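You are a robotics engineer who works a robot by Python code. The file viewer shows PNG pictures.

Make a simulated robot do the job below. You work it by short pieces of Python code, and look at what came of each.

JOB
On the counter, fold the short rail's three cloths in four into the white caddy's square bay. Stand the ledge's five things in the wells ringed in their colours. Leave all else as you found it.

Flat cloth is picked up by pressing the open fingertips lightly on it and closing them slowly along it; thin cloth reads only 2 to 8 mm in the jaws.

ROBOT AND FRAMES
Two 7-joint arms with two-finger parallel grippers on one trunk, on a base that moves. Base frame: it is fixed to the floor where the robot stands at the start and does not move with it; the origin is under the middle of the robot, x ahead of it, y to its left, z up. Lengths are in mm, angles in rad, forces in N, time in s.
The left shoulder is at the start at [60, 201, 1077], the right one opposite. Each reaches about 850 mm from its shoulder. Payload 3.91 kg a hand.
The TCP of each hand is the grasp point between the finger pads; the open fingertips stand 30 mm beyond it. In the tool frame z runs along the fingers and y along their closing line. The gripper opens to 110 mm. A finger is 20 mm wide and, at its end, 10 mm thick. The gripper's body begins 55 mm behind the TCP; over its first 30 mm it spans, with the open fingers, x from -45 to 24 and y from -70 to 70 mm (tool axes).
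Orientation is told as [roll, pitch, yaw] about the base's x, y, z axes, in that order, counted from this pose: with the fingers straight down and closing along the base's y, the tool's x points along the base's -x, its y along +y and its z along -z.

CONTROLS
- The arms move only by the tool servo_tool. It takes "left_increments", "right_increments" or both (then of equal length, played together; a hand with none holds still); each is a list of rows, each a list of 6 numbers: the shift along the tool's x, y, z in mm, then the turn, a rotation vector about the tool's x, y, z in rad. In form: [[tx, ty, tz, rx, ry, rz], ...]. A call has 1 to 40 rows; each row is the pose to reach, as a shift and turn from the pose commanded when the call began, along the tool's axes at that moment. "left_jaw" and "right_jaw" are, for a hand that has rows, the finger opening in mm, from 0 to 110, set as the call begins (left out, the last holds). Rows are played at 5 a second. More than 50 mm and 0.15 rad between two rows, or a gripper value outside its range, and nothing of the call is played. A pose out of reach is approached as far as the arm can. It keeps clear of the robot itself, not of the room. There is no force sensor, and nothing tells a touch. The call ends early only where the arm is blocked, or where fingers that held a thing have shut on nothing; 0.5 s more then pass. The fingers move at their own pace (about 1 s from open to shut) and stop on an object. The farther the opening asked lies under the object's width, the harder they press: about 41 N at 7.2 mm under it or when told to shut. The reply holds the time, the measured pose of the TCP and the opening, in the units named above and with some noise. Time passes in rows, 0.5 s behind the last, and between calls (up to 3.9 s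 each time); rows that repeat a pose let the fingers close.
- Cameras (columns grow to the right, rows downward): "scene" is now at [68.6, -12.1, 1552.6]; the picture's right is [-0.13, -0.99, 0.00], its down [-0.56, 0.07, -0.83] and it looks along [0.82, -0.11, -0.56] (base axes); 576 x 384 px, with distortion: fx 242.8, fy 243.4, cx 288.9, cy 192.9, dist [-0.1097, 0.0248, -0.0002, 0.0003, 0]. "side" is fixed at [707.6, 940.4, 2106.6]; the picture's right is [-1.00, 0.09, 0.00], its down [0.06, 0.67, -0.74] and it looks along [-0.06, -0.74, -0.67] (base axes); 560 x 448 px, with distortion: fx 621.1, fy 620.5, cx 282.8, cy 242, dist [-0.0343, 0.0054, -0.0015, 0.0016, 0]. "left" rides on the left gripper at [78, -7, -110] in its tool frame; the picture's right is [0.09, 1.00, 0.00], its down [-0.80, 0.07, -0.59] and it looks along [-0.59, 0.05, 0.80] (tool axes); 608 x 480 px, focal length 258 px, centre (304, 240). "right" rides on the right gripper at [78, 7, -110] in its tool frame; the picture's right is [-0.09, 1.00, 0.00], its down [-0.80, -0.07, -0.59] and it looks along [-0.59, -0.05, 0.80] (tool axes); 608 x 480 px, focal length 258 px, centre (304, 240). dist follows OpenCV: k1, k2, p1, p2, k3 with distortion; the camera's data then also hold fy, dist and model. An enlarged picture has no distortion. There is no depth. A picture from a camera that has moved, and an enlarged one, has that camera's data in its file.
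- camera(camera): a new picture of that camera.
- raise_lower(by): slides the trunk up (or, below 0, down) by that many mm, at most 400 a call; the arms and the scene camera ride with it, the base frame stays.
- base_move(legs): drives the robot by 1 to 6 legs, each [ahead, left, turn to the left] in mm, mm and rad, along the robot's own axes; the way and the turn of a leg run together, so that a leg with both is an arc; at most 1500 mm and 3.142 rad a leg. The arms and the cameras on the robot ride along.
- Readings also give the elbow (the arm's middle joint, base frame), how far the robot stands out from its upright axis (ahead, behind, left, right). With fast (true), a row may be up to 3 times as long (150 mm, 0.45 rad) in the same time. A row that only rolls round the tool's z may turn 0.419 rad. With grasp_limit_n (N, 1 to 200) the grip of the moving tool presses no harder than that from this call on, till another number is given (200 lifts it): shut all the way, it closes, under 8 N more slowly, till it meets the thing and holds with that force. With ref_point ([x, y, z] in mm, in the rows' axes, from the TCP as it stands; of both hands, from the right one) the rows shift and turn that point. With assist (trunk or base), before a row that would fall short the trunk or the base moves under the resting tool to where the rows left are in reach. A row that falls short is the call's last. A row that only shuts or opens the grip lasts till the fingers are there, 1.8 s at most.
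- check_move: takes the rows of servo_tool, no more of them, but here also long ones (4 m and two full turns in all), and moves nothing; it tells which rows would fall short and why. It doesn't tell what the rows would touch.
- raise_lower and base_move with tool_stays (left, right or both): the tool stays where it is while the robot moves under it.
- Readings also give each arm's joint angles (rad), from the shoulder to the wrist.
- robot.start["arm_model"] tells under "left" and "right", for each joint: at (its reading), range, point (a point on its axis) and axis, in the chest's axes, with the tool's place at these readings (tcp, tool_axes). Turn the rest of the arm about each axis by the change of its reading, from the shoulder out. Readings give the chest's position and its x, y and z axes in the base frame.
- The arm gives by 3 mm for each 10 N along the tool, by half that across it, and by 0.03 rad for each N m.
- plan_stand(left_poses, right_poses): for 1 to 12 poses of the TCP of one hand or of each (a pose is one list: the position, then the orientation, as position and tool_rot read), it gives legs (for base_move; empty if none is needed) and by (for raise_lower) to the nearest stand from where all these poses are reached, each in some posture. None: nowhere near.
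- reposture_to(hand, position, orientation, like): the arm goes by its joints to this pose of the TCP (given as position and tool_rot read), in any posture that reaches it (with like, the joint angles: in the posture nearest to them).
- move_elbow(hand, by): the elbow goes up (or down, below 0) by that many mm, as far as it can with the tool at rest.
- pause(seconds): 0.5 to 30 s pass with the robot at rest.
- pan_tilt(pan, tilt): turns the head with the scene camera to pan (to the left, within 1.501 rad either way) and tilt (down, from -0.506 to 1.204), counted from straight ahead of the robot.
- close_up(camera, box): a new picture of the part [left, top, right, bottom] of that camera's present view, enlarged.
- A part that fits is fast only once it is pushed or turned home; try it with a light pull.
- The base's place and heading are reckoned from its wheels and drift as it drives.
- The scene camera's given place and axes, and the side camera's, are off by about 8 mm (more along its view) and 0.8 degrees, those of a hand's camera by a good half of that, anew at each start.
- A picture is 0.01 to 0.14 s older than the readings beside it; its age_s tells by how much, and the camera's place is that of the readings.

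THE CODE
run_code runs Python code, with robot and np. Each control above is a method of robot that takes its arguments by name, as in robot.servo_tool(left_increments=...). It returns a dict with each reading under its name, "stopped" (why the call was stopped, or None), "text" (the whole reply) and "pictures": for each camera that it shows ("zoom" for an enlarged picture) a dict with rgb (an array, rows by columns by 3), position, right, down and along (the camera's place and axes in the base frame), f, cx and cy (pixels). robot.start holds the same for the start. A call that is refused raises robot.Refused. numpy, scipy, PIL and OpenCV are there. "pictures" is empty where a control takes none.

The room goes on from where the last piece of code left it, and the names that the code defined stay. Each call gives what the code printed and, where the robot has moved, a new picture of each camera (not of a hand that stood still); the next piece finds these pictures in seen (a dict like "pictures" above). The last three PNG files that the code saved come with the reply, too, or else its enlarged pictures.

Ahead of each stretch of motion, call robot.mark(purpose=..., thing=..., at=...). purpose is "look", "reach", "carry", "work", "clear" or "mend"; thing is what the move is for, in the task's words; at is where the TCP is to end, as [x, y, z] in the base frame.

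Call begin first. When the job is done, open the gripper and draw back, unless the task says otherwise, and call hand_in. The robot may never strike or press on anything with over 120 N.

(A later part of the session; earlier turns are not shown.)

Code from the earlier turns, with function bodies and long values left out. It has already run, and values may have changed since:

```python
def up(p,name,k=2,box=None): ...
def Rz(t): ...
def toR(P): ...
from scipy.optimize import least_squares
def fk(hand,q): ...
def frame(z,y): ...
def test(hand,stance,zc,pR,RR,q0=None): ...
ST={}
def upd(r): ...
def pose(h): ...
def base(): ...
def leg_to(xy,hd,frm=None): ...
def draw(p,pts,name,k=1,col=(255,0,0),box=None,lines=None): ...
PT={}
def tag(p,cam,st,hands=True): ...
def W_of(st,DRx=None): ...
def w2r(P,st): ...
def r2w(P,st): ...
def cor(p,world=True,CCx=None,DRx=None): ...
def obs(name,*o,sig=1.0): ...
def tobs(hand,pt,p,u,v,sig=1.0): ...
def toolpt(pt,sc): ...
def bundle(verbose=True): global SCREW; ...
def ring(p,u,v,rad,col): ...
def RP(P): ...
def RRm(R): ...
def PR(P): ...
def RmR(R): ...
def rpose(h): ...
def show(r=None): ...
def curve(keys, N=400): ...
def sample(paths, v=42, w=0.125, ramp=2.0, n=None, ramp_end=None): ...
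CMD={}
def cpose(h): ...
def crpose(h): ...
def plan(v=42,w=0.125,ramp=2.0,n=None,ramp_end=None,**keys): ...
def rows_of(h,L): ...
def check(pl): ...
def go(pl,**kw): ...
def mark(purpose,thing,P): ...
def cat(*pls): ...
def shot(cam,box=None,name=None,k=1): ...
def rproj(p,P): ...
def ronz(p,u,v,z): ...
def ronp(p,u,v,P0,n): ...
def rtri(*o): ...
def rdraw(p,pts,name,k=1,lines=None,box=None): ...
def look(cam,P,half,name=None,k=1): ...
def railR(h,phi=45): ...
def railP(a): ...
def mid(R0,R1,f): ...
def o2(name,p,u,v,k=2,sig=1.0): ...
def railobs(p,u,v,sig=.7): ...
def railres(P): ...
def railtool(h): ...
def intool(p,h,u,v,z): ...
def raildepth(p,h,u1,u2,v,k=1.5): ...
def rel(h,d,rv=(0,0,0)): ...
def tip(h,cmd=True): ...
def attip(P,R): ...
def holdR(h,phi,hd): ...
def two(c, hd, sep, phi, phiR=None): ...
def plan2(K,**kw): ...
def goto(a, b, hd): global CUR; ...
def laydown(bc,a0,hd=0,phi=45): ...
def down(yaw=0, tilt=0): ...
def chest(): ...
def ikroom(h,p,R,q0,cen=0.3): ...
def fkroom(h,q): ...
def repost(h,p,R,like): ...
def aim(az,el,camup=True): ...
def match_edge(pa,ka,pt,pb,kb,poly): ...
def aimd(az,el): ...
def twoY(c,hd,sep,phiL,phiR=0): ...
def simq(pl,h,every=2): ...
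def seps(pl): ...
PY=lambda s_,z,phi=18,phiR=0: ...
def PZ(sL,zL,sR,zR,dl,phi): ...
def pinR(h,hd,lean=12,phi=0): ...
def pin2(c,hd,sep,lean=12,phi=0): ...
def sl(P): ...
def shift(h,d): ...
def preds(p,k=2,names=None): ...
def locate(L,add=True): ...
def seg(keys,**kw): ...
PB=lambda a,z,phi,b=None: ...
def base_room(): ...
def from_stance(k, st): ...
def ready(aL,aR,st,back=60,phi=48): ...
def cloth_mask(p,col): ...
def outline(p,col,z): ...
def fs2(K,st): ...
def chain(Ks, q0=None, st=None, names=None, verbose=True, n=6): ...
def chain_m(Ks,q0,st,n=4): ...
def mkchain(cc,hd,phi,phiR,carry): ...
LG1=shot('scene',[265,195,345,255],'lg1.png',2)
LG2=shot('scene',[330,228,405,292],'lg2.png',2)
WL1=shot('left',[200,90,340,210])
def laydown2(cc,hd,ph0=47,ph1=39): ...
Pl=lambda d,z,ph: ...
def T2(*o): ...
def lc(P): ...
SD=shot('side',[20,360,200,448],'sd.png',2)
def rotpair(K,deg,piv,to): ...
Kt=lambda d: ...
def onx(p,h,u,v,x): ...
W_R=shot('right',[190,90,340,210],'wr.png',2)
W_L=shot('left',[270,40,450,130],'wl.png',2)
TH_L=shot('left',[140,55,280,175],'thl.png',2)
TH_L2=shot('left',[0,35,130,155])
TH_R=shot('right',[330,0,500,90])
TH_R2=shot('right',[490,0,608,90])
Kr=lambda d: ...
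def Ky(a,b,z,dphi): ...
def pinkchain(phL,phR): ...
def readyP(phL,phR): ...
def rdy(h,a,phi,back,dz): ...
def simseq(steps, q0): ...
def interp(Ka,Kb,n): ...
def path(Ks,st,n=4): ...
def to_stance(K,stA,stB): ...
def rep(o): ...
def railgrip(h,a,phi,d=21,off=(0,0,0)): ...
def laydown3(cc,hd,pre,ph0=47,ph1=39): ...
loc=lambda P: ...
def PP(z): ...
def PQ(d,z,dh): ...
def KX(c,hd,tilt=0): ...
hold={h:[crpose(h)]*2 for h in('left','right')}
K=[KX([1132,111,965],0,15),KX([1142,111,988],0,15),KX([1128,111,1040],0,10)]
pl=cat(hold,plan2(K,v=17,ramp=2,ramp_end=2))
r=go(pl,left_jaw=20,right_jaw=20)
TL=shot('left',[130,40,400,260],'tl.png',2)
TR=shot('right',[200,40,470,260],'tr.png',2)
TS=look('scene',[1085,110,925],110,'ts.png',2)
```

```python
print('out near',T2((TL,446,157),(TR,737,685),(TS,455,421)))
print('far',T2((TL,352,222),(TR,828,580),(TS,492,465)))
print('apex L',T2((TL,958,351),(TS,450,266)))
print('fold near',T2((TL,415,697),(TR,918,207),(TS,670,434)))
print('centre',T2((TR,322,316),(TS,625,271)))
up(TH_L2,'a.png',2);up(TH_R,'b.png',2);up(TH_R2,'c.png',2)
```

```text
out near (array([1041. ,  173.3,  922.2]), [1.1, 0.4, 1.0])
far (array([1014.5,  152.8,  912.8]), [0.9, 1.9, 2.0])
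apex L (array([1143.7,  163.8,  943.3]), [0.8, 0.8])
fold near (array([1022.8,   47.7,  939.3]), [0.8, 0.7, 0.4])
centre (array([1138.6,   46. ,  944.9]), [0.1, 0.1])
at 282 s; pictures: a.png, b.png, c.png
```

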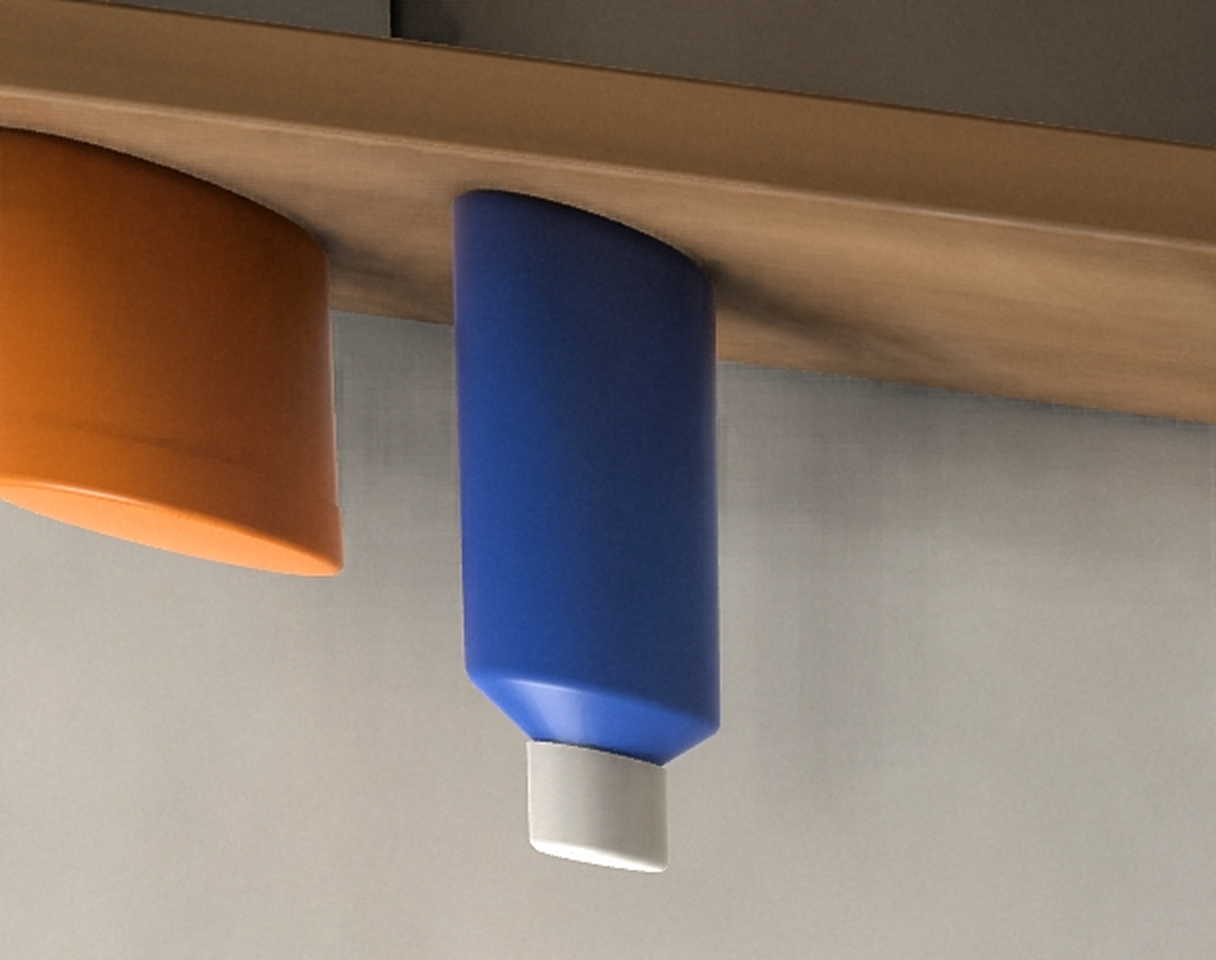

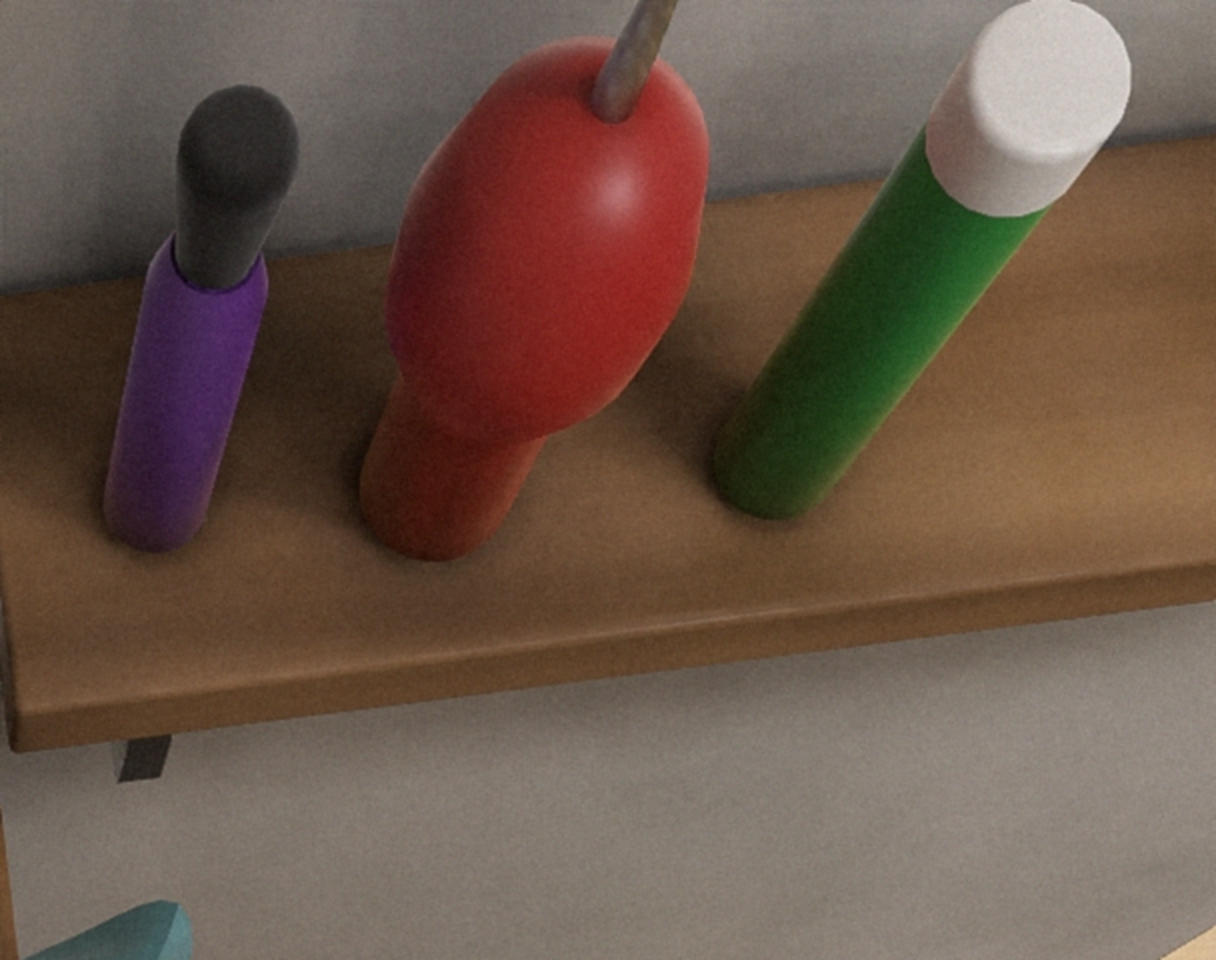

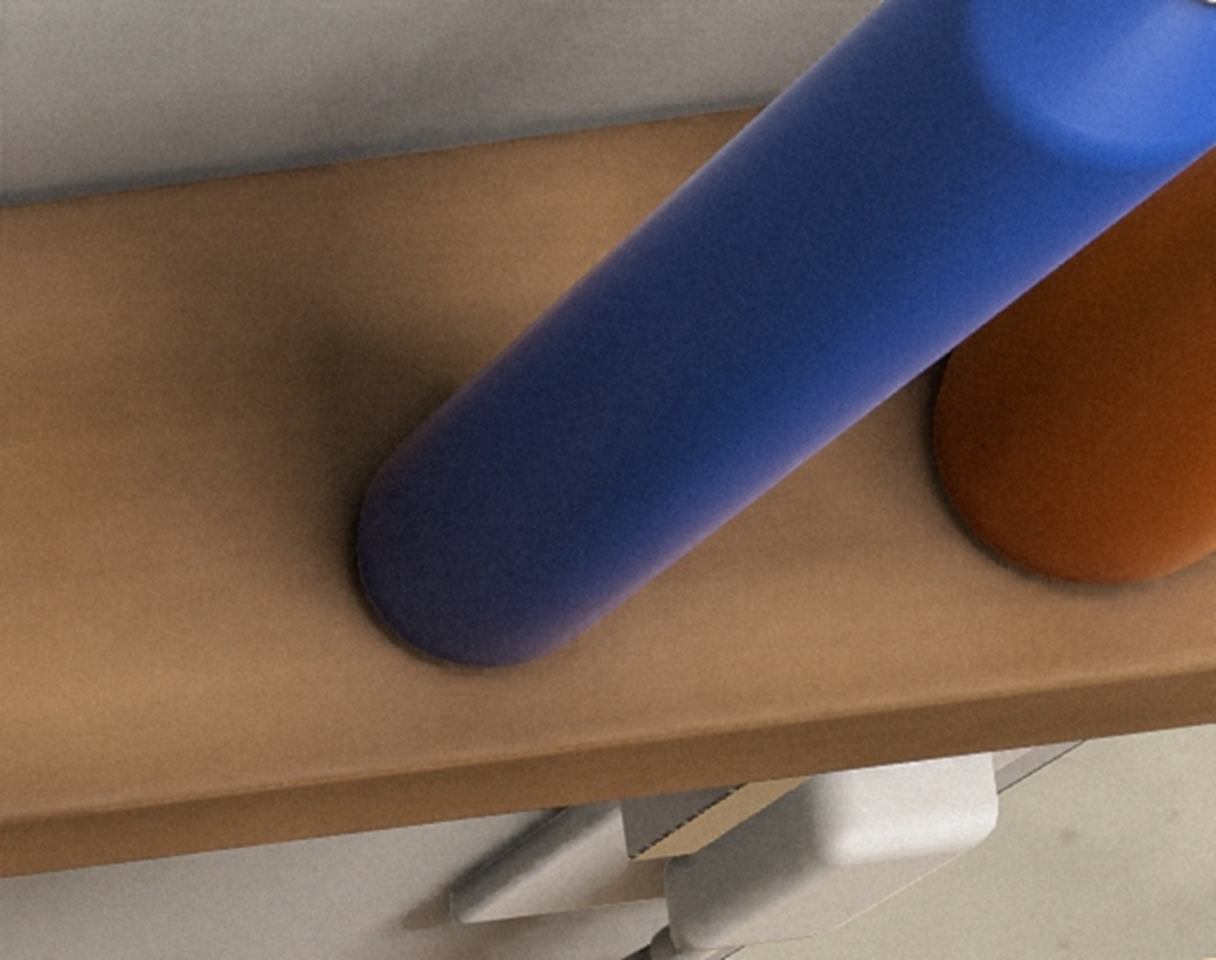

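```python
def rray(p,u,v):
    A=ronz(p,u,v,900.);B=ronz(p,u,v,950.);d=(A-B);d/=np.linalg.norm(d);return B,d
def cyl(obs_,c0,r0,k=2):
    RS=[rray(p,u/k,v/k) for p,u,v in obs_]
    def res(x):
        out=[]
        for O,d in RS:
            n=np.array([-d[1],d[0]]);n/=np.linalg.norm(n);out.append(abs((O[:2]-x[:2])@n)-x[2])
        return out
    o=least_squares(res,[c0[0],c0[1],r0]);return o.x.round(1),np.round(o.fun,1)
def zat(p,u,v,c,k=2):
    O,d=rray(p,u/k,v/k);t=((np.array(c[:2])-O[:2])@d[:2])/(d[:2]@d[:2]);X=O+t*d;n=np.array([-d[1],d[0]]);n/=np.linalg.norm(n)
    return round(X[2],1),round(abs((O[:2]-np.array(c[:2]))@n),1)
G=cyl([(TH_L,210,220),(TH_L,358,240),(TH_L,199,560),(TH_L,345,590),(TH_R,728,420),(TH_R,830,490),(TH_R,900,165),(TH_R,1020,240),(LG1,613,590),(LG1,707,600),(LG1,622,480),(LG1,720,490)],(817,-164),12);print('green',G)
Rd=cyl([(TH_L,572,260),(TH_L,742,300),(TH_L,566,380),(TH_L,733,420),(TH_R,366,460),(TH_R,510,510),(LG1,388,490),(LG1,498,495)],(889,-166),14);print('red',Rd)
Pu=cyl([(TH_L,905,320),(TH_L,1015,340),(TH_L,885,570),(TH_L,995,590),(TH_R,106,490),(TH_R,208,510),(TH_R,142,300),(TH_R,262,320),(LG1,243,400),(LG1,316,400)],(948,-172),10);print('purple',Pu)
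Bl=cyl([(TH_L2,454,250),(TH_L2,716,320),(TH_L2,464,640),(TH_L2,719,700),(TH_R2,420,430),(TH_R2,650,580),(TH_R2,800,80),(TH_R2,1050,275),(LG2,301,355),(LG2,430,395),(LG2,335,225),(LG2,472,272)],(669,-162),19);print('blue',Bl)
Or=cyl([(TH_L2,329,300),(TH_L2,335,480),(TH_R2,960,330),(TH_R2,1190,562),(LG2,586,462),(LG2,752,552),(LG2,615,385),(LG2,790,482)],(581,-168),25);print('orange',Or)
print('red prof',[zat(TH_L,u,v,Rd[0]) for u,v in((564,410),(511,484),(501,556),(528,664),(608,730),(622,875),(730,443),(771,540),(772,610),(738,700))])
print('purple prof',[zat(TH_L,u,v,Pu[0]) for u,v in((883,590),(895,634),(877,740),(975,757))])
print('green prof',[zat(TH_L,u,v,G[0]) for u,v in((194,598),(194,652),(345,625),(344,682))])
print('blue prof',[zat(TH_L2,u,v,Bl[0]) for u,v in((465,670),(719,727),(528,745),(530,845),(666,868))])
print('orange prof',[zat(TH_L2,u,v,Or[0]) for u,v in((337,505),(343,570))])
```

```text
green (array([ 817. , -167.1,   12.9]), array([-0.9,  0.5, -0.7,  0.7, -0.6,  0.8, -1. ,  0. , -0.1,  0.6,  0.3,  0.4]))
red (array([ 888.6, -170.2,   15.9]), array([-0.6,  0.4, -0.7,  0.3, -0.7,  1. , -0.1,  0.4]))
purple (array([ 947.4, -174.8,   11. ]), array([-0.6,  0.2, -0.6,  0.6, -0.6,  0.7, -0.1,  0.5, -0.2,  0.1]))
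blue (array([ 669.1, -166.4,   19. ]), array([-1.5,  1.3, -1.2,  1. , -1.3,  0.9, -0.9,  1.1, -0.5,  0.5,  0.1,  0.6]))
orange (array([ 579.8, -172. ,   24.6]), array([ 1.1,  0.9, -1.8, -0.2, -0.5, -0.1,  0.3,  0.4]))
red prof [(np.float64(936.6), np.float64(15.2)), (np.float64(952.3), np.float64(24.0)), (np.float64(965.9), np.float64(25.1)), (np.float64(984.9), np.float64(19.2)), (np.float64(994.7), np.float64(3.7)), (np.float64(1022.6), np.float64(0.6)), (np.float64(935.8), np.float64(15.9)), (np.float64(952.6), np.float64(25.0)), (np.float64(966.0), np.float64(26.2)), (np.float64(984.5), np.float64(20.8))]
purple prof [(np.float64(960.6), np.float64(10.5)), (np.float64(968.5), np.float64(7.4)), (np.float64(989.5), np.float64(9.3)), (np.float64(989.8), np.float64(10.5))]
green prof [(np.float64(980.9), np.float64(12.8)), (np.float64(991.0), np.float64(12.6)), (np.float64(980.2), np.float64(13.8)), (np.float64(991.2), np.float64(14.0))]
blue prof [(np.float64(984.5), np.float64(17.8)), (np.float64(985.1), np.float64(19.9)), (np.float64(996.0), np.float64(9.1)), (np.float64(1014.8), np.float64(9.2)), (np.float64(1014.7), np.float64(11.2))]
orange prof [(np.float64(949.2), np.float64(25.6)), (np.float64(961.7), np.float64(26.1))]
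at 282 s; pictures: none, as the robot has not moved
```

```python
import cv2
def ringmask(rgb,col):
    hsv=cv2.cvtColor(rgb,cv2.COLOR_RGB2HSV).astype(int);H,S,V=hsv[...,0],hsv[...,1],hsv[...,2]
    rng={'orange':(7,20),'blue':(100,120),'purple':(125,148),'green':(50,80)}
    m=((H<=5)|(H>=173)) if col=='red' else (H>=rng[col][0])&(H<=rng[col][1])
    return m&(S>(140 if col in('orange','red') else 95))&(V>30)
def ringfit(p,col,c0,z=934.3,rmax=40):
    m=ringmask(p['rgb'],col);vs,us=np.nonzero(m)
    # homography pixel->plane (zooms and hand pictures have no distortion)
    Hh,Ww=m.shape;uv0=rproj(p,np.r_[c0[:2],z]);src=np.float32([[uv0[0]+dx,uv0[1]+dy] for dx,dy in((-20,-20),(20,-20),(20,20),(-20,20))]);dst=np.float32([ronz(p,u,v,z)[:2]-c0[:2] for u,v in src])
    Hm=cv2.getPerspectiveTransform(src,dst)
    S_=8.;Tm=np.array([[S_,0,rmax*S_],[0,S_,rmax*S_],[0,0,1]])@Hm
    img=cv2.warpPerspective(m.astype(np.float32),Tm,(int(2*rmax*S_),)*2)
    c=np.zeros(2)
    for it in range(4):
        ins=[];outs=[]
        for th in np.linspace(0,2*np.pi,90,endpoint=False):
            rr=np.arange(4,rmax-3,0.125);xy=c+rr[:,None]*[np.cos(th),np.sin(th)]
            val=cv2.remap(img,np.float32((xy[:,0]+rmax)*S_)[None],np.float32((xy[:,1]+rmax)*S_)[None],cv2.INTER_LINEAR)[0]>0.5
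            idx=np.nonzero(val)[0]
            if len(idx)<10: continue
            runs=np.split(idx,np.nonzero(np.diff(idx)>2)[0]+1);runs=[q for q in runs if 2.2<len(q)*0.125<6.5]
            if not runs: continue
            q=runs[0];ins.append(xy[q[0]]);outs.append(xy[q[-1]])
        if len(ins)<15: return None
        ins=np.array(ins);outs=np.array(outs)
        o=least_squares(lambda x:np.r_[np.linalg.norm(ins-x[:2],axis=1)-x[2],np.linalg.norm(outs-x[:2],axis=1)-x[3]],[c[0],c[1],15,19],loss='soft_l1',f_scale=0.3);c=o.x[:2]
    return np.r_[c+c0[:2],o.x[2:]].round(1),len(ins),round(float(np.median(abs(o.fun))),2)
WC={c:toR(PT['w_'+c]) for c in('orange','blue','purple','red','green')}
for c in WC:
    print(c,WC[c].round(1))
    for nm,p in(('W_R',W_R),('W_L',W_L),('WL1',WL1),('TS',TS),('SD',SD)):
        try: print('   ',nm,ringfit(p,c,WC[c]))
        except Exception as e: print('   ',nm,'x')
```

```text
orange [1131.2  -12.9  934.4]
    W_R (array([1131.3,  -13.1,   25.9,   29.9]), 90, 0.1)
    W_L (array([1132.9,  -20.9,   26.4,   30.6]), 90, 0.13)
    WL1 (array([1131.6,  -13.5,   26. ,   30. ]), 55, 0.12)
    TS (array([1132.8,  -12.5,   26.4,   29.8]), 85, 0.29)
    SD (array([1131.9,  -13.3,   26.1,   30. ]), 76, 0.13)
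blue [1136.3  -77.8  934.4]
    W_R (array([1136.3,  -77.8,   21. ,   24.8]), 90, 0.08)
    W_L (array([1138.1,  -87.1,   21.6,   25.3]), 90, 0.16)
    WL1 (array([1136.4,  -78.4,   21.1,   25.1]), 41, 0.08)
    TS (array([1138.1,  -77.7,   21.1,   25. ]), 89, 0.28)
    SD (array([1136.9,  -78.4,   21. ,   25.1]), 90, 0.08)
purple [1076.2  -35.   934.4]
    W_R None
    W_L (array([1076.9,  -43.4,   13.5,   17.1]), 90, 0.13)
    WL1 None
    TS (array([1077.8,  -34.7,   13.5,   16.7]), 87, 0.29)
    SD None
red [1041.3  -77.5  934.4]
    W_R (array([1041.8,  -78.1,   18.1,   21.8]), 90, 0.07)
    W_L (array([1041.3,  -87.4,   18.5,   22.2]), 77, 0.14)
    WL1 None
    TS (array([1042.8,  -77.8,   18.5,   21.8]), 89, 0.22)
    SD None
green [1036.3   -0.1  934.4]
    W_R None
    W_L (array([1036.1,   -7.8,   15.3,   19.4]), 90, 0.1)
    WL1 (array([1036.9,   -0.7,   15.4,   19.3]), 23, 0.07)
    TS (array([1037.6,    0.3,   15.4,   18.7]), 88, 0.21)
    SD None
at 282 s; pictures: none, as the robot has not moved
```

```python
def gR(tilt=20,az=90):
    t=np.radians(tilt);u=np.array([np.cos(np.radians(az)),np.sin(np.radians(az)),0])
    z=-np.sin(t)*u+np.array([0,0,-np.cos(t)]);x=np.cos(t)*u+np.array([0,0,-np.sin(t)])
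    return np.c_[x,np.cross(z,x),z]
def atG(G,R,back=0): return np.array(G,float)-(15+back)*R[:,2],R
TH5={'blue':dict(c=[669,-165],r=19,G=962,top=1013),'red':dict(c=[888.6,-169],r=16,G=958,top=1019),'purple':dict(c=[947.4,-173.5],r=11.2,G=951,top=987),'orange':dict(c=[580,-171],r=24,G=950,top=959),'green':dict(c=[817,-166],r=13.2,G=958,top=987)}
WL={'orange':[1131.6,-13.2],'blue':[1136.6,-78],'purple':[1076.5,-35],'red':[1041.8,-78],'green':[1036.6,-0.3]}
def chain1(h,keys,q0=None,n=6,names=None):
    q=np.array(ST[h+'_joint angles']) if q0 is None else np.array(q0);prev=None
    for j,k in enumerate(keys):
        steps=[k] if prev is None else [(prev[0]+(k[0]-prev[0])*f,mid(prev[1],k[1],f)) for f in np.linspace(0,1,n+1)[1:]]
        Q=[];me=0;eb=999
        for p,R in steps:
            q,ep,er,P=ikroom(h,p,R,q,cen=0);Q.append(q);me=max(me,ep);eb=min(eb,P[3][1])
        Q=np.array(Q);prev=k
        print(j if names is None else names[j],np.round(q,2).tolist(),'minq2 %.2f |q6| %.2f err %.0f elb-b %.0f'%(Q[:,1].min(),abs(Q[:,5]).min(),me,eb),P[3].round().tolist())
    return q
R20=gR()
keys=[crpose('right'),atG([980,10,1080],gR(14,200)),atG([800,-60,1085],gR(16,130))];names=['now','w1','w2']
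for nme in('blue','red','purple','orange','green'):
    t=TH5[nme];w=WL[nme]
    keys+=[atG(t['c']+[t['G']],R20,80),atG(t['c']+[t['G']],R20),atG([t['c'][0]+20,t['c'][1]+80,t['G']+70],R20),atG(w+[t['G']+45],R20),atG(w+[t['G']+7],R20),atG(w+[t['G']+7],R20,90)]
    names+=[nme+x for x in(' pre',' grasp',' lift',' hover',' in',' out')]
chain1('right',keys,names=names);
```

```text
now [0.26, 0.72, 0.25, 1.19, -0.3, 1.42, -1.52] minq2 0.72 |q6| 1.42 err 0 elb-b -10 [874.0, -10.0, 1358.0]
w1 [0.33, 0.02, 0.05, 2.03, -0.26, 0.81, -0.52] minq2 0.02 |q6| 0.81 err 0 elb-b -16 [664.0, 15.0, 1456.0]
w2 [0.66, -0.51, -0.01, 2.4, -0.45, 0.79, 0.4] minq2 -0.51 |q6| 0.76 err 0 elb-b 26 [529.0, 127.0, 1451.0]
blue pre [1.04, -0.42, -0.34, 2.45, -0.59, 0.45, 0.62] minq2 -0.53 |q6| 0.45 err 0 elb-b 138 [589.0, 138.0, 1470.0]
blue grasp [1.28, -0.02, -0.23, 2.44, -0.95, 0.05, 0.99] minq2 -0.36 |q6| 0.05 err 0 elb-b 24 [657.0, 24.0, 1459.0]
blue lift [1.05, -0.53, -0.14, 2.6, -0.68, 0.5, 0.88] minq2 -0.53 |q6| 0.10 err 0 elb-b 47 [574.0, 173.0, 1464.0]
blue hover [0.67, 0.82, 0.8, 1.38, -1.29, 1.4, 1.95] minq2 -0.35 |q6| 0.53 err 0 elb-b -100 [851.0, -91.0, 1304.0]
blue in [0.68, 0.87, 0.76, 1.4, -1.34, 1.34, 2.0] minq2 0.83 |q6| 1.34 err 0 elb-b -96 [860.0, -96.0, 1286.0]
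blue out [0.61, 0.76, 0.83, 1.37, -1.24, 1.49, 1.97] minq2 0.76 |q6| 1.36 err 0 elb-b -93 [849.0, -76.0, 1324.0]
red pre [1.49, 0.08, 0.94, 2.11, -0.97, 0.82, 1.64] minq2 0.08 |q6| 0.82 err 0 elb-b -93 [661.0, -9.0, 1446.0]
red grasp [1.42, 0.37, 0.82, 2.1, -1.35, 0.8, 1.9] minq2 0.13 |q6| 0.80 err 0 elb-b -88 [677.0, -88.0, 1394.0]
red lift [1.32, 0.15, 0.99, 2.17, -1.05, 0.94, 1.9] minq2 0.15 |q6| 0.82 err 0 elb-b -78 [671.0, -27.0, 1437.0]
red hover [0.91, 0.62, 0.9, 1.77, -1.28, 1.28, 2.07] minq2 0.25 |q6| 1.02 err 0 elb-b -108 [780.0, -108.0, 1343.0]
red in [0.9, 0.7, 0.84, 1.79, -1.36, 1.23, 2.14] minq2 0.63 |q6| 1.23 err 0 elb-b -116 [794.0, -116.0, 1324.0]
red out [0.85, 0.55, 0.96, 1.76, -1.18, 1.37, 2.08] minq2 0.55 |q6| 1.25 err 0 elb-b -112 [774.0, -91.0, 1365.0]
purple pre [1.32, 0.33, 0.98, 1.95, -1.14, 1.04, 1.81] minq2 0.33 |q6| 1.04 err 0 elb-b -92 [686.0, -77.0, 1403.0]
purple grasp [1.29, 0.54, 0.85, 1.93, -1.39, 0.97, 1.93] minq2 0.37 |q6| 0.97 err 0 elb-b -123 [707.0, -123.0, 1355.0]
purple lift [1.15, 0.39, 0.98, 1.99, -1.18, 1.13, 2.0] minq2 0.39 |q6| 0.99 err 0 elb-b -116 [711.0, -85.0, 1393.0]
purple hover [0.75, 0.73, 0.87, 1.69, -1.31, 1.36, 2.17] minq2 0.45 |q6| 1.18 err 0 elb-b -104 [824.0, -99.0, 1322.0]
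purple in [0.75, 0.8, 0.83, 1.7, -1.38, 1.31, 2.22] minq2 0.74 |q6| 1.31 err 0 elb-b -104 [836.0, -104.0, 1303.0]
purple out [0.68, 0.67, 0.93, 1.67, -1.22, 1.46, 2.18] minq2 0.67 |q6| 1.33 err 0 elb-b -100 [822.0, -83.0, 1342.0]
orange pre [0.95, -0.44, -0.83, 2.41, -0.38, 0.37, 0.03] minq2 -0.44 |q6| 0.37 err 0 elb-b -84 [577.0, 137.0, 1467.0]
orange grasp [-0.03, -0.23, -1.85, 2.38, -0.26, 0.02, -0.08] minq2 -0.38 |q6| 0.02 err 0 elb-b 18 [581.0, 18.0, 1447.0]
orange lift [1.21, -0.53, -0.6, 2.58, -0.34, 0.34, 0.01] minq2 -0.53 |q6| 0.05 err 0 elb-b 40 [599.0, 182.0, 1468.0]
orange hover [2.23, -1.33, 1.57, 1.54, 0.84, 1.05, 0.82] minq2 -1.33 |q6| 0.31 err 124 elb-b 160 [860.0, 348.0, 1305.0]
orange in [2.23, -1.43, 1.57, 1.57, 0.97, 1.02, 0.76] minq2 -1.43 |q6| 1.02 err 136 elb-b 351 [865.0, 364.0, 1275.0]
orange out [2.23, -1.25, 1.57, 1.48, 0.7, 1.14, 0.93] minq2 -1.40 |q6| 1.04 err 127 elb-b 333 [856.0, 333.0, 1327.0]
green pre [2.19, -0.44, 1.15, 2.28, 0.04, 0.44, 0.58] minq2 -1.16 |q6| 0.44 err 57 elb-b 138 [743.0, 138.0, 1466.0]
green grasp [1.97, 0.35, 1.23, 2.27, -1.48, 0.76, 1.89] minq2 -0.36 |q6| 0.40 err 1 elb-b -77 [613.0, -77.0, 1400.0]
green lift [1.75, -0.27, 1.08, 2.36, -0.62, 0.55, 1.41] minq2 -0.27 |q6| 0.52 err 0 elb-b -60 [675.0, 104.0, 1475.0]
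green hover [2.23, -1.16, 1.62, 1.87, 0.7, 0.86, 0.79] minq2 -1.16 |q6| 0.56 err 32 elb-b 77 [849.0, 315.0, 1351.0]
green in [2.23, -1.35, 1.57, 1.89, 0.98, 0.9, 0.63] minq2 -1.35 |q6| 0.88 err 49 elb-b 326 [862.0, 352.0, 1297.0]
green out [2.19, -1.22, 1.46, 1.83, 0.72, 1.05, 0.8] minq2 -1.32 |q6| 0.91 err 37 elb-b 331 [842.0, 336.0, 1337.0]
at 282 s; pictures: none, as the robot has not moved
```

```python
def round_keys(order=('blue','red','purple','orange','green'),azw=90,tl=20):
    R=gR(tl);Rw=gR(tl,azw);ks=[]
    for nme in order:
        t=TH5[nme];w=WL[nme]
        ks+=[atG(t['c']+[t['G']],R,80),atG(t['c']+[t['G']],R),atG([t['c'][0]+20,t['c'][1]+70,t['G']+70],R),atG(w+[t['G']+50],Rw),atG(w+[t['G']+7],Rw),atG(w+[t['G']+7],Rw,90)]
    return ks
def evalround(h,st,q0,ks,n=3):
    q=np.array(q0);prev=None;Q=[];me=0;eb=999;b=base_room();Rr=Rz(np.radians(st[2]-b[2]))
    for k in ks:
        k=from_stance(k,st)
        steps=[k]*2 if prev is None else [(prev[0]+(k[0]-prev[0])*f,mid(prev[1],k[1],f)) for f in np.linspace(0,1,n+1)[1:]]
        for p,R in steps:
            q,ep,er,P=ikroom(h,p,R,q,cen=0);Q.append(q);me=max(me,ep);eb=min(eb,(np.r_[st[:2],0]+Rr@(P[3]-np.r_[b[:2],0]))[1])
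        prev=k
    Q=np.array(Q[1:]);return dict(err=round(me),q1=round(abs(Q[:,0]).max(),2),q2=round(Q[:,1].min(),2),q4=(round(Q[:,3].min(),2),round(Q[:,3].max(),2)),q6=(round(Q[:,5].min(),2),round(Q[:,5].max(),2)),q7=(round(Q[:,6].min(),1),round(Q[:,6].max(),1)),eb=round(eb),L=round(abs(np.diff(Q,axis=0)).sum(),1))
ks=round_keys(('blue','purple','orange'))
import time;t0=time.time()
def pr(d): return {k:(tuple(float(x) for x in v) if isinstance(v,tuple) else float(v)) for k,v in d.items()}
for st in((640,480,-20),(640,450,-30),(640,500,-10),(640,420,-40),(640,520,0)):
    print('R',st,pr(evalround('right',st,[0.5,0.5,0.4,1.8,-0.5,0.8,0.5],ks)))
for st in((620,250,-50),(620,300,-65),(600,220,-45),(620,350,-75),(640,300,-85)):
    print('L',st,pr(evalround('left',st,[-0.2,1.0,0.5,1.2,-0.5,1.0,-0.5],ks)))
print(time.time()-t0)
```

```text
R (640, 480, -20) {'err': 0.0, 'q1': 1.23, 'q2': -0.06, 'q4': (0.94, 2.15), 'q6': (0.25, 1.33), 'q7': (-0.2, 1.7), 'eb': 15.0, 'L': 29.3}
R (640, 450, -30) {'err': 0.0, 'q1': 1.0, 'q2': -0.07, 'q4': (0.79, 2.24), 'q6': (0.22, 1.41), 'q7': (0.3, 1.8), 'eb': -14.0, 'L': 28.3}
R (640, 500, -10) {'err': 0.0, 'q1': 1.34, 'q2': -0.05, 'q4': (1.07, 2.12), 'q6': (0.3, 1.2), 'q7': (-0.8, 1.7), 'eb': 52.0, 'L': 31.1}
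R (640, 420, -40) {'err': 0.0, 'q1': 0.74, 'q2': -0.03, 'q4': (0.56, 2.29), 'q6': (0.28, 1.47), 'q7': (0.7, 1.8), 'eb': -26.0, 'L': 28.2}
R (640, 520, 0) {'err': 0.0, 'q1': 1.39, 'q2': 0.0, 'q4': (1.15, 2.06), 'q6': (0.4, 1.03), 'q7': (-1.0, 1.4), 'eb': 75.0, 'L': 31.9}
L (620, 250, -50) {'err': 0.0, 'q1': 1.08, 'q2': 0.4, 'q4': (1.44, 2.05), 'q6': (0.46, 0.81), 'q7': (-0.5, 1.1), 'eb': 77.0, 'L': 24.7}
L (620, 300, -65) {'err': 0.0, 'q1': 0.87, 'q2': 0.28, 'q4': (1.42, 2.08), 'q6': (0.41, 0.85), 'q7': (-0.6, 1.2), 'eb': 69.0, 'L': 26.1}
L (600, 220, -45) {'err': 0.0, 'q1': 1.11, 'q2': 0.44, 'q4': (1.48, 2.1), 'q6': (0.49, 0.84), 'q7': (-0.6, 1.1), 'eb': 73.0, 'L': 24.9}
L (620, 350, -75) {'err': 0.0, 'q1': 0.85, 'q2': 0.25, 'q4': (1.36, 2.04), 'q6': (0.41, 0.87), 'q7': (-0.6, 1.2), 'eb': 74.0, 'L': 25.8}
L (640, 300, -85) {'err': 0.0, 'q1': 1.24, 'q2': -0.02, 'q4': (1.65, 2.33), 'q6': (0.27, 0.98), 'q7': (-1.1, 1.6), 'eb': -13.0, 'L': 33.4}
0.6008205413818359
at 282 s; pictures: none, as the robot has not moved
```

```python
for st in((640,540,0),(640,570,0),(640,600,0),(620,560,-8),(640,600,8),(600,560,0)):
    Kn_=to_stance((crpose('left'),crpose('right')),base_room(),st)
    pre=[Kn_[1],atG([1000,120,1080],gR(14,205)),atG([820,-20,1085],gR(18,135))]
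    print(st,[k[0].round().tolist() for k in Kn_],pr(evalround('right',st,ST['right_joint angles'],pre+round_keys(),n=5)))
```

```text
(640, 540, 0) [[1178.0, 367.0, 1065.0], [1181.0, 272.0, 1068.0]] {'err': 0.0, 'q1': 1.45, 'q2': -0.17, 'q4': (1.08, 2.01), 'q6': (0.41, 1.42), 'q7': (-1.5, 1.3), 'eb': 88.0, 'L': 51.9}
(640, 570, 0) [[1178.0, 397.0, 1065.0], [1181.0, 302.0, 1068.0]] {'err': 0.0, 'q1': 1.51, 'q2': -0.09, 'q4': (0.96, 1.92), 'q6': (0.46, 1.42), 'q7': (-1.5, 1.1), 'eb': 107.0, 'L': 49.6}
(640, 600, 0) [[1178.0, 427.0, 1065.0], [1181.0, 332.0, 1068.0]] {'err': 0.0, 'q1': 1.55, 'q2': -0.02, 'q4': (0.82, 1.82), 'q6': (0.5, 1.42), 'q7': (-1.5, 1.0), 'eb': 125.0, 'L': 47.2}
(620, 560, -8) [[1129.0, 313.0, 1065.0], [1119.0, 220.0, 1068.0]] {'err': 0.0, 'q1': 1.3, 'q2': -0.05, 'q4': (0.76, 1.92), 'q6': (0.43, 1.42), 'q7': (-1.5, 1.3), 'eb': 112.0, 'L': 46.6}
(640, 600, 8) [[1197.0, 503.0, 1065.0], [1213.0, 410.0, 1068.0]] {'err': 0.0, 'q1': 1.72, 'q2': -0.03, 'q4': (0.9, 1.82), 'q6': (0.51, 1.42), 'q7': (-1.5, 0.8), 'eb': 121.0, 'L': 49.0}
(600, 560, 0) [[1138.0, 387.0, 1065.0], [1141.0, 292.0, 1068.0]] {'err': 0.0, 'q1': 1.45, 'q2': -0.07, 'q4': (0.78, 1.9), 'q6': (0.44, 1.42), 'q7': (-1.5, 1.2), 'eb': 111.0, 'L': 48.0}
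at 282 s; pictures: none, as the robot has not moved
```

```python
STT=(630,590,-3)
mark('reach','blue bottle',atG(TH5['blue']['c']+[TH5['blue']['G']],R20)[0])
r=goto(*STT)
E0=shot('scene',None,'e0.png',2); FLf=shot('left',None,'fl.png',1); FRf=shot('right',None,'fr.png',1)
print(preds(E0,2)); print(preds(FLf,1)); print(preds(FRf,1))
```

```text
leg [27.401, 258.138, -0.049]
left room [1157.   389.4 1064.3] z [-0.19, -0.21, -0.96] y [0.98, -0.05, -0.18] w 20.4 q [-0.37, 1.4, 0.99, 0.61, -0.94, 1.6, -0.65] elb [1008.  684. 1233.]
right room [1154.3  295.9 1067.1] z [-0.16, 0.23, -0.96] y [-0.98, 0.05, 0.17] w 19.8 q [0.26, 0.71, 0.25, 1.2, -0.3, 1.42, -1.52] elb [ 885.  238. 1360.]
base [629.2 595.8] -3.04 chest 1139.2 t 284.0 out [630.0, 290.0, 290.0, 420.0]
{'cFM': [877, 483], 'cFR': [946, 477], 'cNM': [929, 572], 'cNR': [1007, 562], 'cNRb': [994, 573], 'ledge_farfront': [1011, 584], 'purple_top': [1088, 574], 'rail_far': [1073, 251], 'red_ball': [1107, 621], 'red_tip': [1141, 605], 'w_blue': [940, 495], 'w_green': [932, 549], 'w_orange': [909, 500], 'w_purple': [937, 526], 'w_red': [972, 542], 'calc_blue': [530, 425], 'calc_red': [510, 401], 'card_FL': [662, 521], 'card_NL': [670, 562], 'pen_end': [589, 393], 'pen_tip': [629, 434], 'card_FR': [735, 517], 'card_NR': [748, 557]}
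{'blue_top': [101, 338], 'cFM': [316, 317], 'cFR': [312, 345], 'cNM': [229, 298], 'cNR': [240, 328], 'cNRb': [245, 315], 'green_top': [163, 342], 'ledge_farfront': [239, 315], 'ledge_nearback': [97, 297], 'ledge_nearfront': [78, 280], 'orange_top': [87, 311], 'purple_top': [214, 354], 'red_ball': [195, 339], 'red_tip': [184, 362], 'teal_front_far': [154, 476], 'teal_front_near': [40, 454], 'w_blue': [297, 335], 'w_green': [249, 309], 'w_orange': [295, 322], 'w_purple': [269, 321], 'w_red': [255, 326], 'wallfoot': [194, 143], 'card_FL': [327, 65], 'card_NL': [239, 55], 'card_FR': [315, 189], 'card_NR': [254, 179]}
{'calc_blue': [205, 325], 'calc_red': [181, 343], 'card_FL': [300, 206], 'card_NL': [356, 192], 'pen_end': [110, 304], 'pen_tip': [160, 257], 'card_FR': [280, 105], 'card_NR': [360, 86]}
at 284 s; pictures: scene, right, left, side, e0.png, fl.png, fr.png
```

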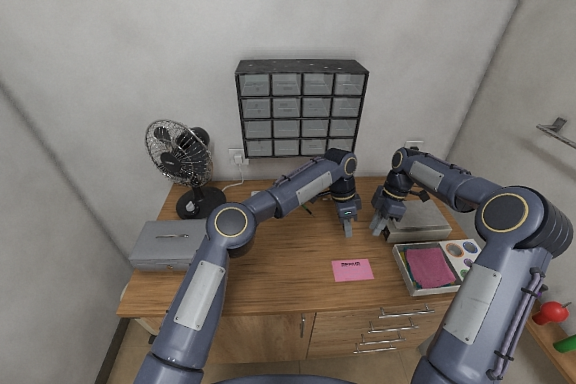

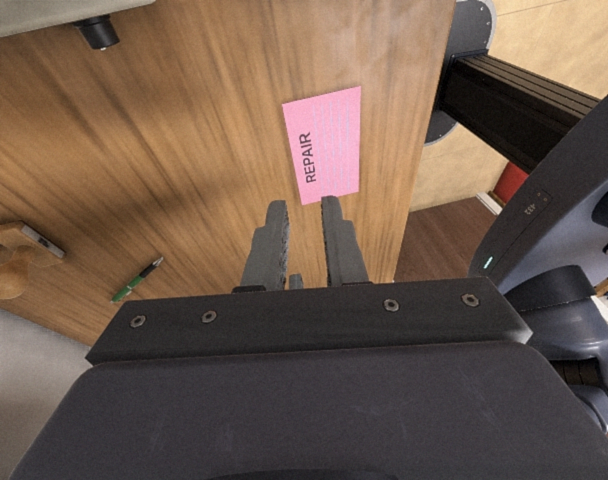

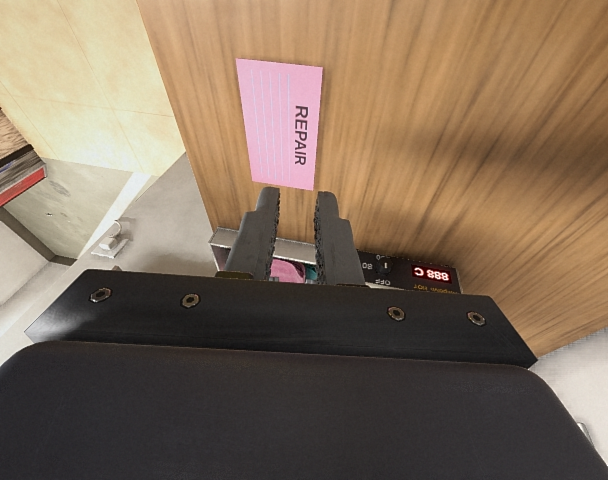

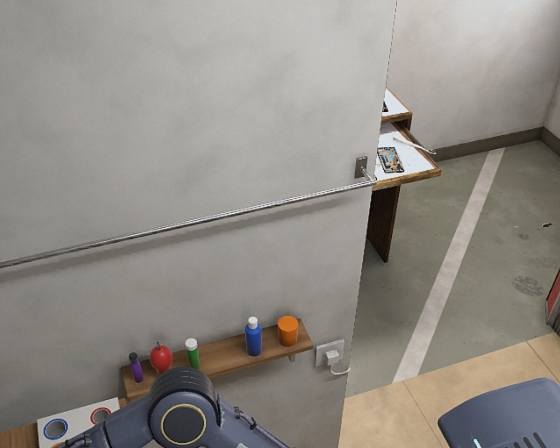

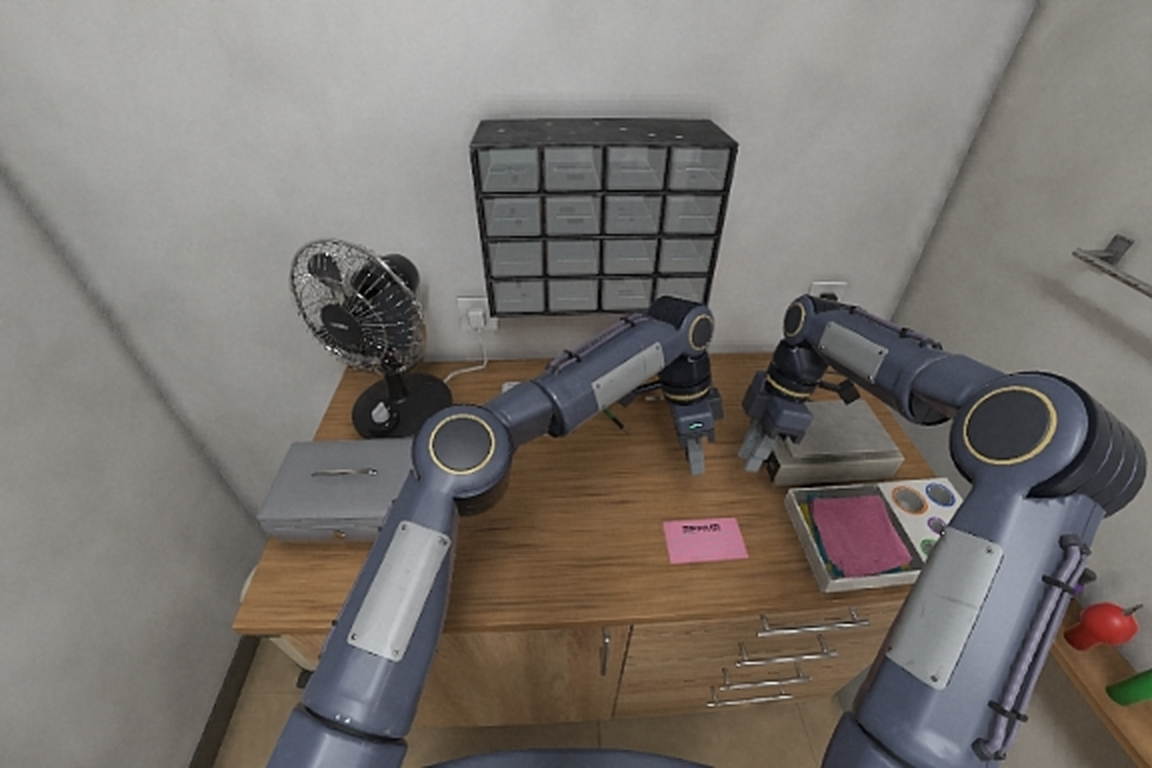

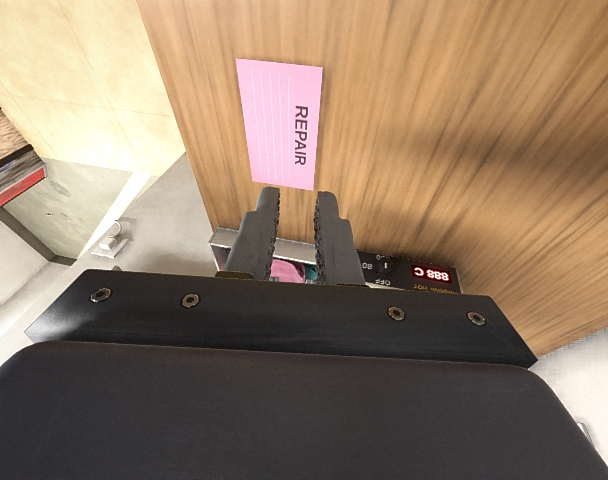

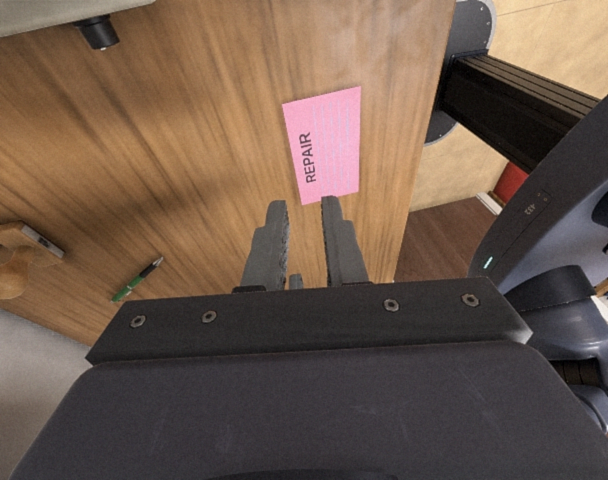

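```python
L=[('w_blue',E0,939,493,2),('w_orange',E0,909,499,2),('card_FL',E0,663,520,2),('card_NL',E0,670,562,2),('card_FR',E0,735,517,2),('card_NR',E0,748,557,2),('rail_far',E0,1073,252,2),('red_tip',E0,1142,605,2),('pen_tip',E0,629,433,2),
('card_FL',FLf,323,68,1),('card_NL',FLf,236,59,1),('card_FR',FLf,313,190,1),('card_NR',FLf,252,181,1),
('card_FL',FRf,302,205,1),('card_NL',FRf,358,191,1),('card_FR',FRf,282,103,1),('card_NR',FRf,361,86,1),('pen_tip',FRf,163,256,1),('pen_end',FRf,112,301,1)]
locate(L,add=False);print(base_room());CMD.clear()
t=TH5['blue']
K=[atG([1020,170,1062],gR(14,232)),atG([850,30,1066],gR(16,165)),atG([700,-90,1064],gR(19,105)),atG(t['c']+[t['G']],R20,75)]
pl=plan(right=K,v=42,ramp=3,ramp_end=3);print(len(pl['right']));simq(pl,'right',2);check(pl)
print(pr(evalround('right',base_room(),ST['right_joint angles'],[crpose('right')]+K+round_keys(),n=5)))
```

```text
shift [2.  4.3] -0.3 res mm [3.8 1.3 3.8 3.  1.3 2.5 3.4 2.1 2.9 2.5 2.4 1.5 1.5 0.5 0.3 0.9 1.6 2.3 5.1]
[632.3 599.5  -3.3]
28
right ([0.3, 0.7, 0.2, 1.2, -0.3, 1.4, -1.5], [884.0, 236.0, 1361.0], 0)
right ([0.4, 0.6, 0.2, 1.4, -0.3, 1.3, -1.5], [841.0, 225.0, 1386.0], 0)
right ([0.5, 0.4, 0.2, 1.6, -0.2, 1.1, -1.4], [785.0, 223.0, 1413.0], 0)
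right ([0.6, 0.2, 0.1, 1.7, -0.1, 1.0, -1.4], [742.0, 233.0, 1431.0], 0)
right ([0.7, 0.1, 0.0, 1.8, -0.0, 0.9, -1.3], [712.0, 247.0, 1443.0], 0)
right ([0.8, 0.1, -0.0, 1.8, 0.0, 0.9, -1.3], [694.0, 260.0, 1449.0], 0)
right ([0.9, 0.0, -0.1, 1.9, 0.1, 0.8, -1.2], [684.0, 269.0, 1453.0], 0)
right ([0.9, 0.0, -0.2, 1.9, 0.1, 0.8, -1.1], [679.0, 275.0, 1456.0], 0)
right ([1.0, 0.0, -0.2, 1.9, 0.1, 0.8, -1.0], [678.0, 276.0, 1456.0], 0)
right ([1.0, 0.0, -0.3, 1.8, 0.2, 0.7, -0.9], [680.0, 273.0, 1455.0], 0)
right ([1.1, 0.0, -0.3, 1.8, 0.2, 0.7, -0.7], [683.0, 265.0, 1452.0], 0)
right ([1.1, 0.1, -0.4, 1.7, 0.2, 0.7, -0.5], [690.0, 249.0, 1444.0], 0)
right ([1.2, 0.2, -0.4, 1.6, 0.2, 0.7, -0.4], [700.0, 222.0, 1430.0], 0)
right ([1.2, 0.3, -0.5, 1.5, 0.3, 0.6, -0.2], [709.0, 197.0, 1413.0], 0)
right ([1.2, 0.3, -0.5, 1.5, 0.3, 0.6, -0.2], [711.0, 193.0, 1410.0], 0)
28 rows: every row is in reach
{'err': 0.0, 'q1': 1.47, 'q2': 0.01, 'q4': (0.73, 1.87), 'q6': (0.49, 1.42), 'q7': (-1.5, 1.1), 'eb': 127.0, 'L': 46.2}
at 284 s; pictures: scene, side
```

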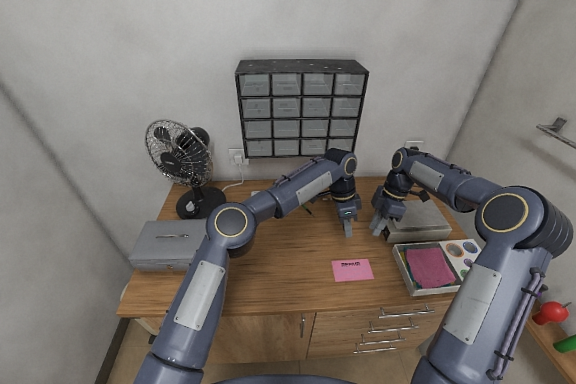

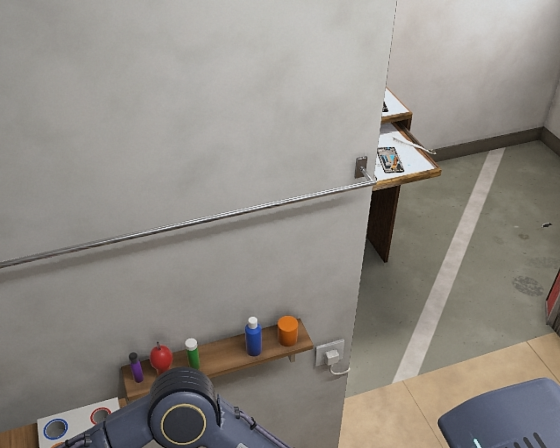

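```python
K=[atG([1065,130,1045],gR(13,235)),atG([900,-25,1045],gR(14,170)),atG([735,-108,1048],gR(18,110)),atG(t['c']+[t['G']],R20,72)]
pl=plan(right=K,v=44,w=0.135,ramp=3,ramp_end=3);print(len(pl['right']));simq(pl,'right',2);c_=check(pl)
print([(p+30*R[:,2]).round().tolist() for p,R in pl['right'][-8:]])
```

```text
27
right ([0.3, 0.7, 0.2, 1.2, -0.3, 1.4, -1.5], [885.0, 236.0, 1360.0], 0)
right ([0.4, 0.6, 0.2, 1.3, -0.3, 1.3, -1.5], [849.0, 220.0, 1378.0], 0)
right ([0.5, 0.5, 0.2, 1.5, -0.2, 1.2, -1.4], [804.0, 210.0, 1396.0], 0)
right ([0.7, 0.4, 0.1, 1.5, -0.1, 1.0, -1.4], [771.0, 209.0, 1409.0], 0)
right ([0.8, 0.3, 0.0, 1.6, -0.1, 1.0, -1.3], [749.0, 212.0, 1417.0], 0)
right ([0.8, 0.3, -0.0, 1.6, -0.0, 0.9, -1.2], [734.0, 216.0, 1422.0], 0)
right ([0.9, 0.2, -0.1, 1.6, 0.1, 0.9, -1.1], [724.0, 219.0, 1426.0], 0)
right ([0.9, 0.2, -0.1, 1.6, 0.1, 0.8, -1.0], [716.0, 222.0, 1429.0], 0)
right ([1.0, 0.2, -0.2, 1.6, 0.1, 0.8, -0.9], [711.0, 224.0, 1430.0], 0)
right ([1.0, 0.2, -0.3, 1.6, 0.2, 0.8, -0.7], [707.0, 225.0, 1431.0], 0)
right ([1.1, 0.2, -0.3, 1.6, 0.2, 0.7, -0.6], [706.0, 222.0, 1430.0], 0)
right ([1.1, 0.2, -0.4, 1.6, 0.2, 0.7, -0.4], [707.0, 213.0, 1424.0], 0)
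right ([1.2, 0.3, -0.5, 1.6, 0.3, 0.7, -0.3], [711.0, 199.0, 1414.0], 0)
right ([1.2, 0.3, -0.5, 1.5, 0.3, 0.6, -0.2], [712.0, 191.0, 1409.0], 0)
27 rows: every row is in reach
[[795.0, -83.0, 1032.0], [773.0, -94.0, 1031.0], [751.0, -105.0, 1030.0], [729.0, -116.0, 1027.0], [705.0, -128.0, 1024.0], [685.0, -138.0, 1020.0], [673.0, -144.0, 1017.0], [669.0, -146.0, 1016.0]]
at 284 s; pictures: scene, side
```

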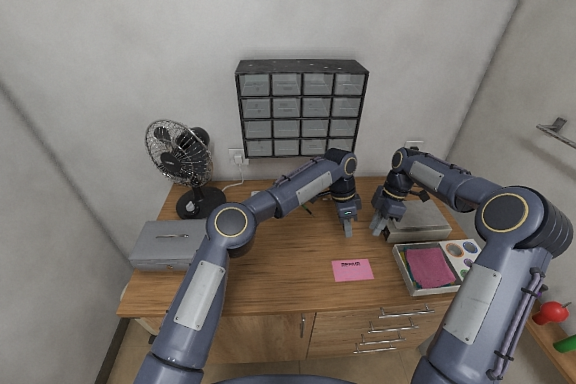

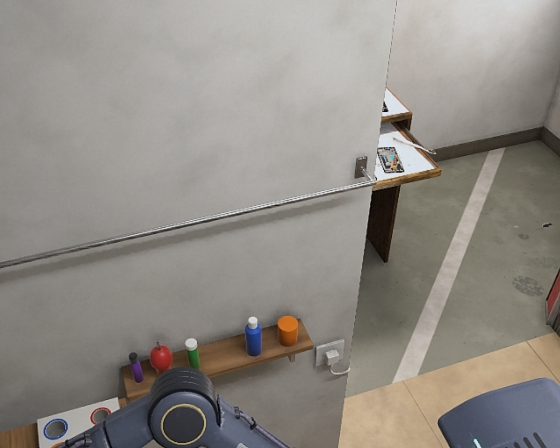

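```python
K[-1]=atG(t['c']+[t['G']],R20,82);K[-2]=atG([735,-104,1052],gR(18,110))
pl=plan(right=K,v=44,w=0.135,ramp=3,ramp_end=3)
r=go(pl,right_jaw=56);show(r)
FRf=shot('right',None,'fr.png',2);TR=shot('right',[230,60,390,220],'tr.png',2);SD=shot('side',[200,260,330,370],'sd.png',1)
print(preds(FRf,2))
```

```text
right err tool [-0.3 -0.5 -0. ] rot [0.001, -0.002, 0.002]
left room [1158.9  390.1 1064.3] z [-0.19, -0.21, -0.96] y [0.98, -0.05, -0.18] w 20.4 q [-0.36, 1.4, 0.99, 0.61, -0.94, 1.6, -0.65] elb [1012.  686. 1233.]
right room [ 668.5 -132.1 1053.3] z [-0.0, -0.34, -0.94] y [1.0, -0.0, 0.0] w 55.8 q [1.14, 0.28, -0.51, 1.54, 0.27, 0.66, -0.23] elb [ 710.  200. 1415.]
base [632.3 599.6] -3.34 chest 1139.2 t 289.7 out [630.0, 290.0, 290.0, 750.0]
{'blue_top': [615, 436], 'green_top': [1011, 352], 'ledge_nearback': [372, 365], 'ledge_nearfront': [276, 216], 'orange_top': [405, 362], 'red_ball': [1175, 297]}
at 290 s; pictures: scene, right, side, fr.png, tr.png, sd.png
```

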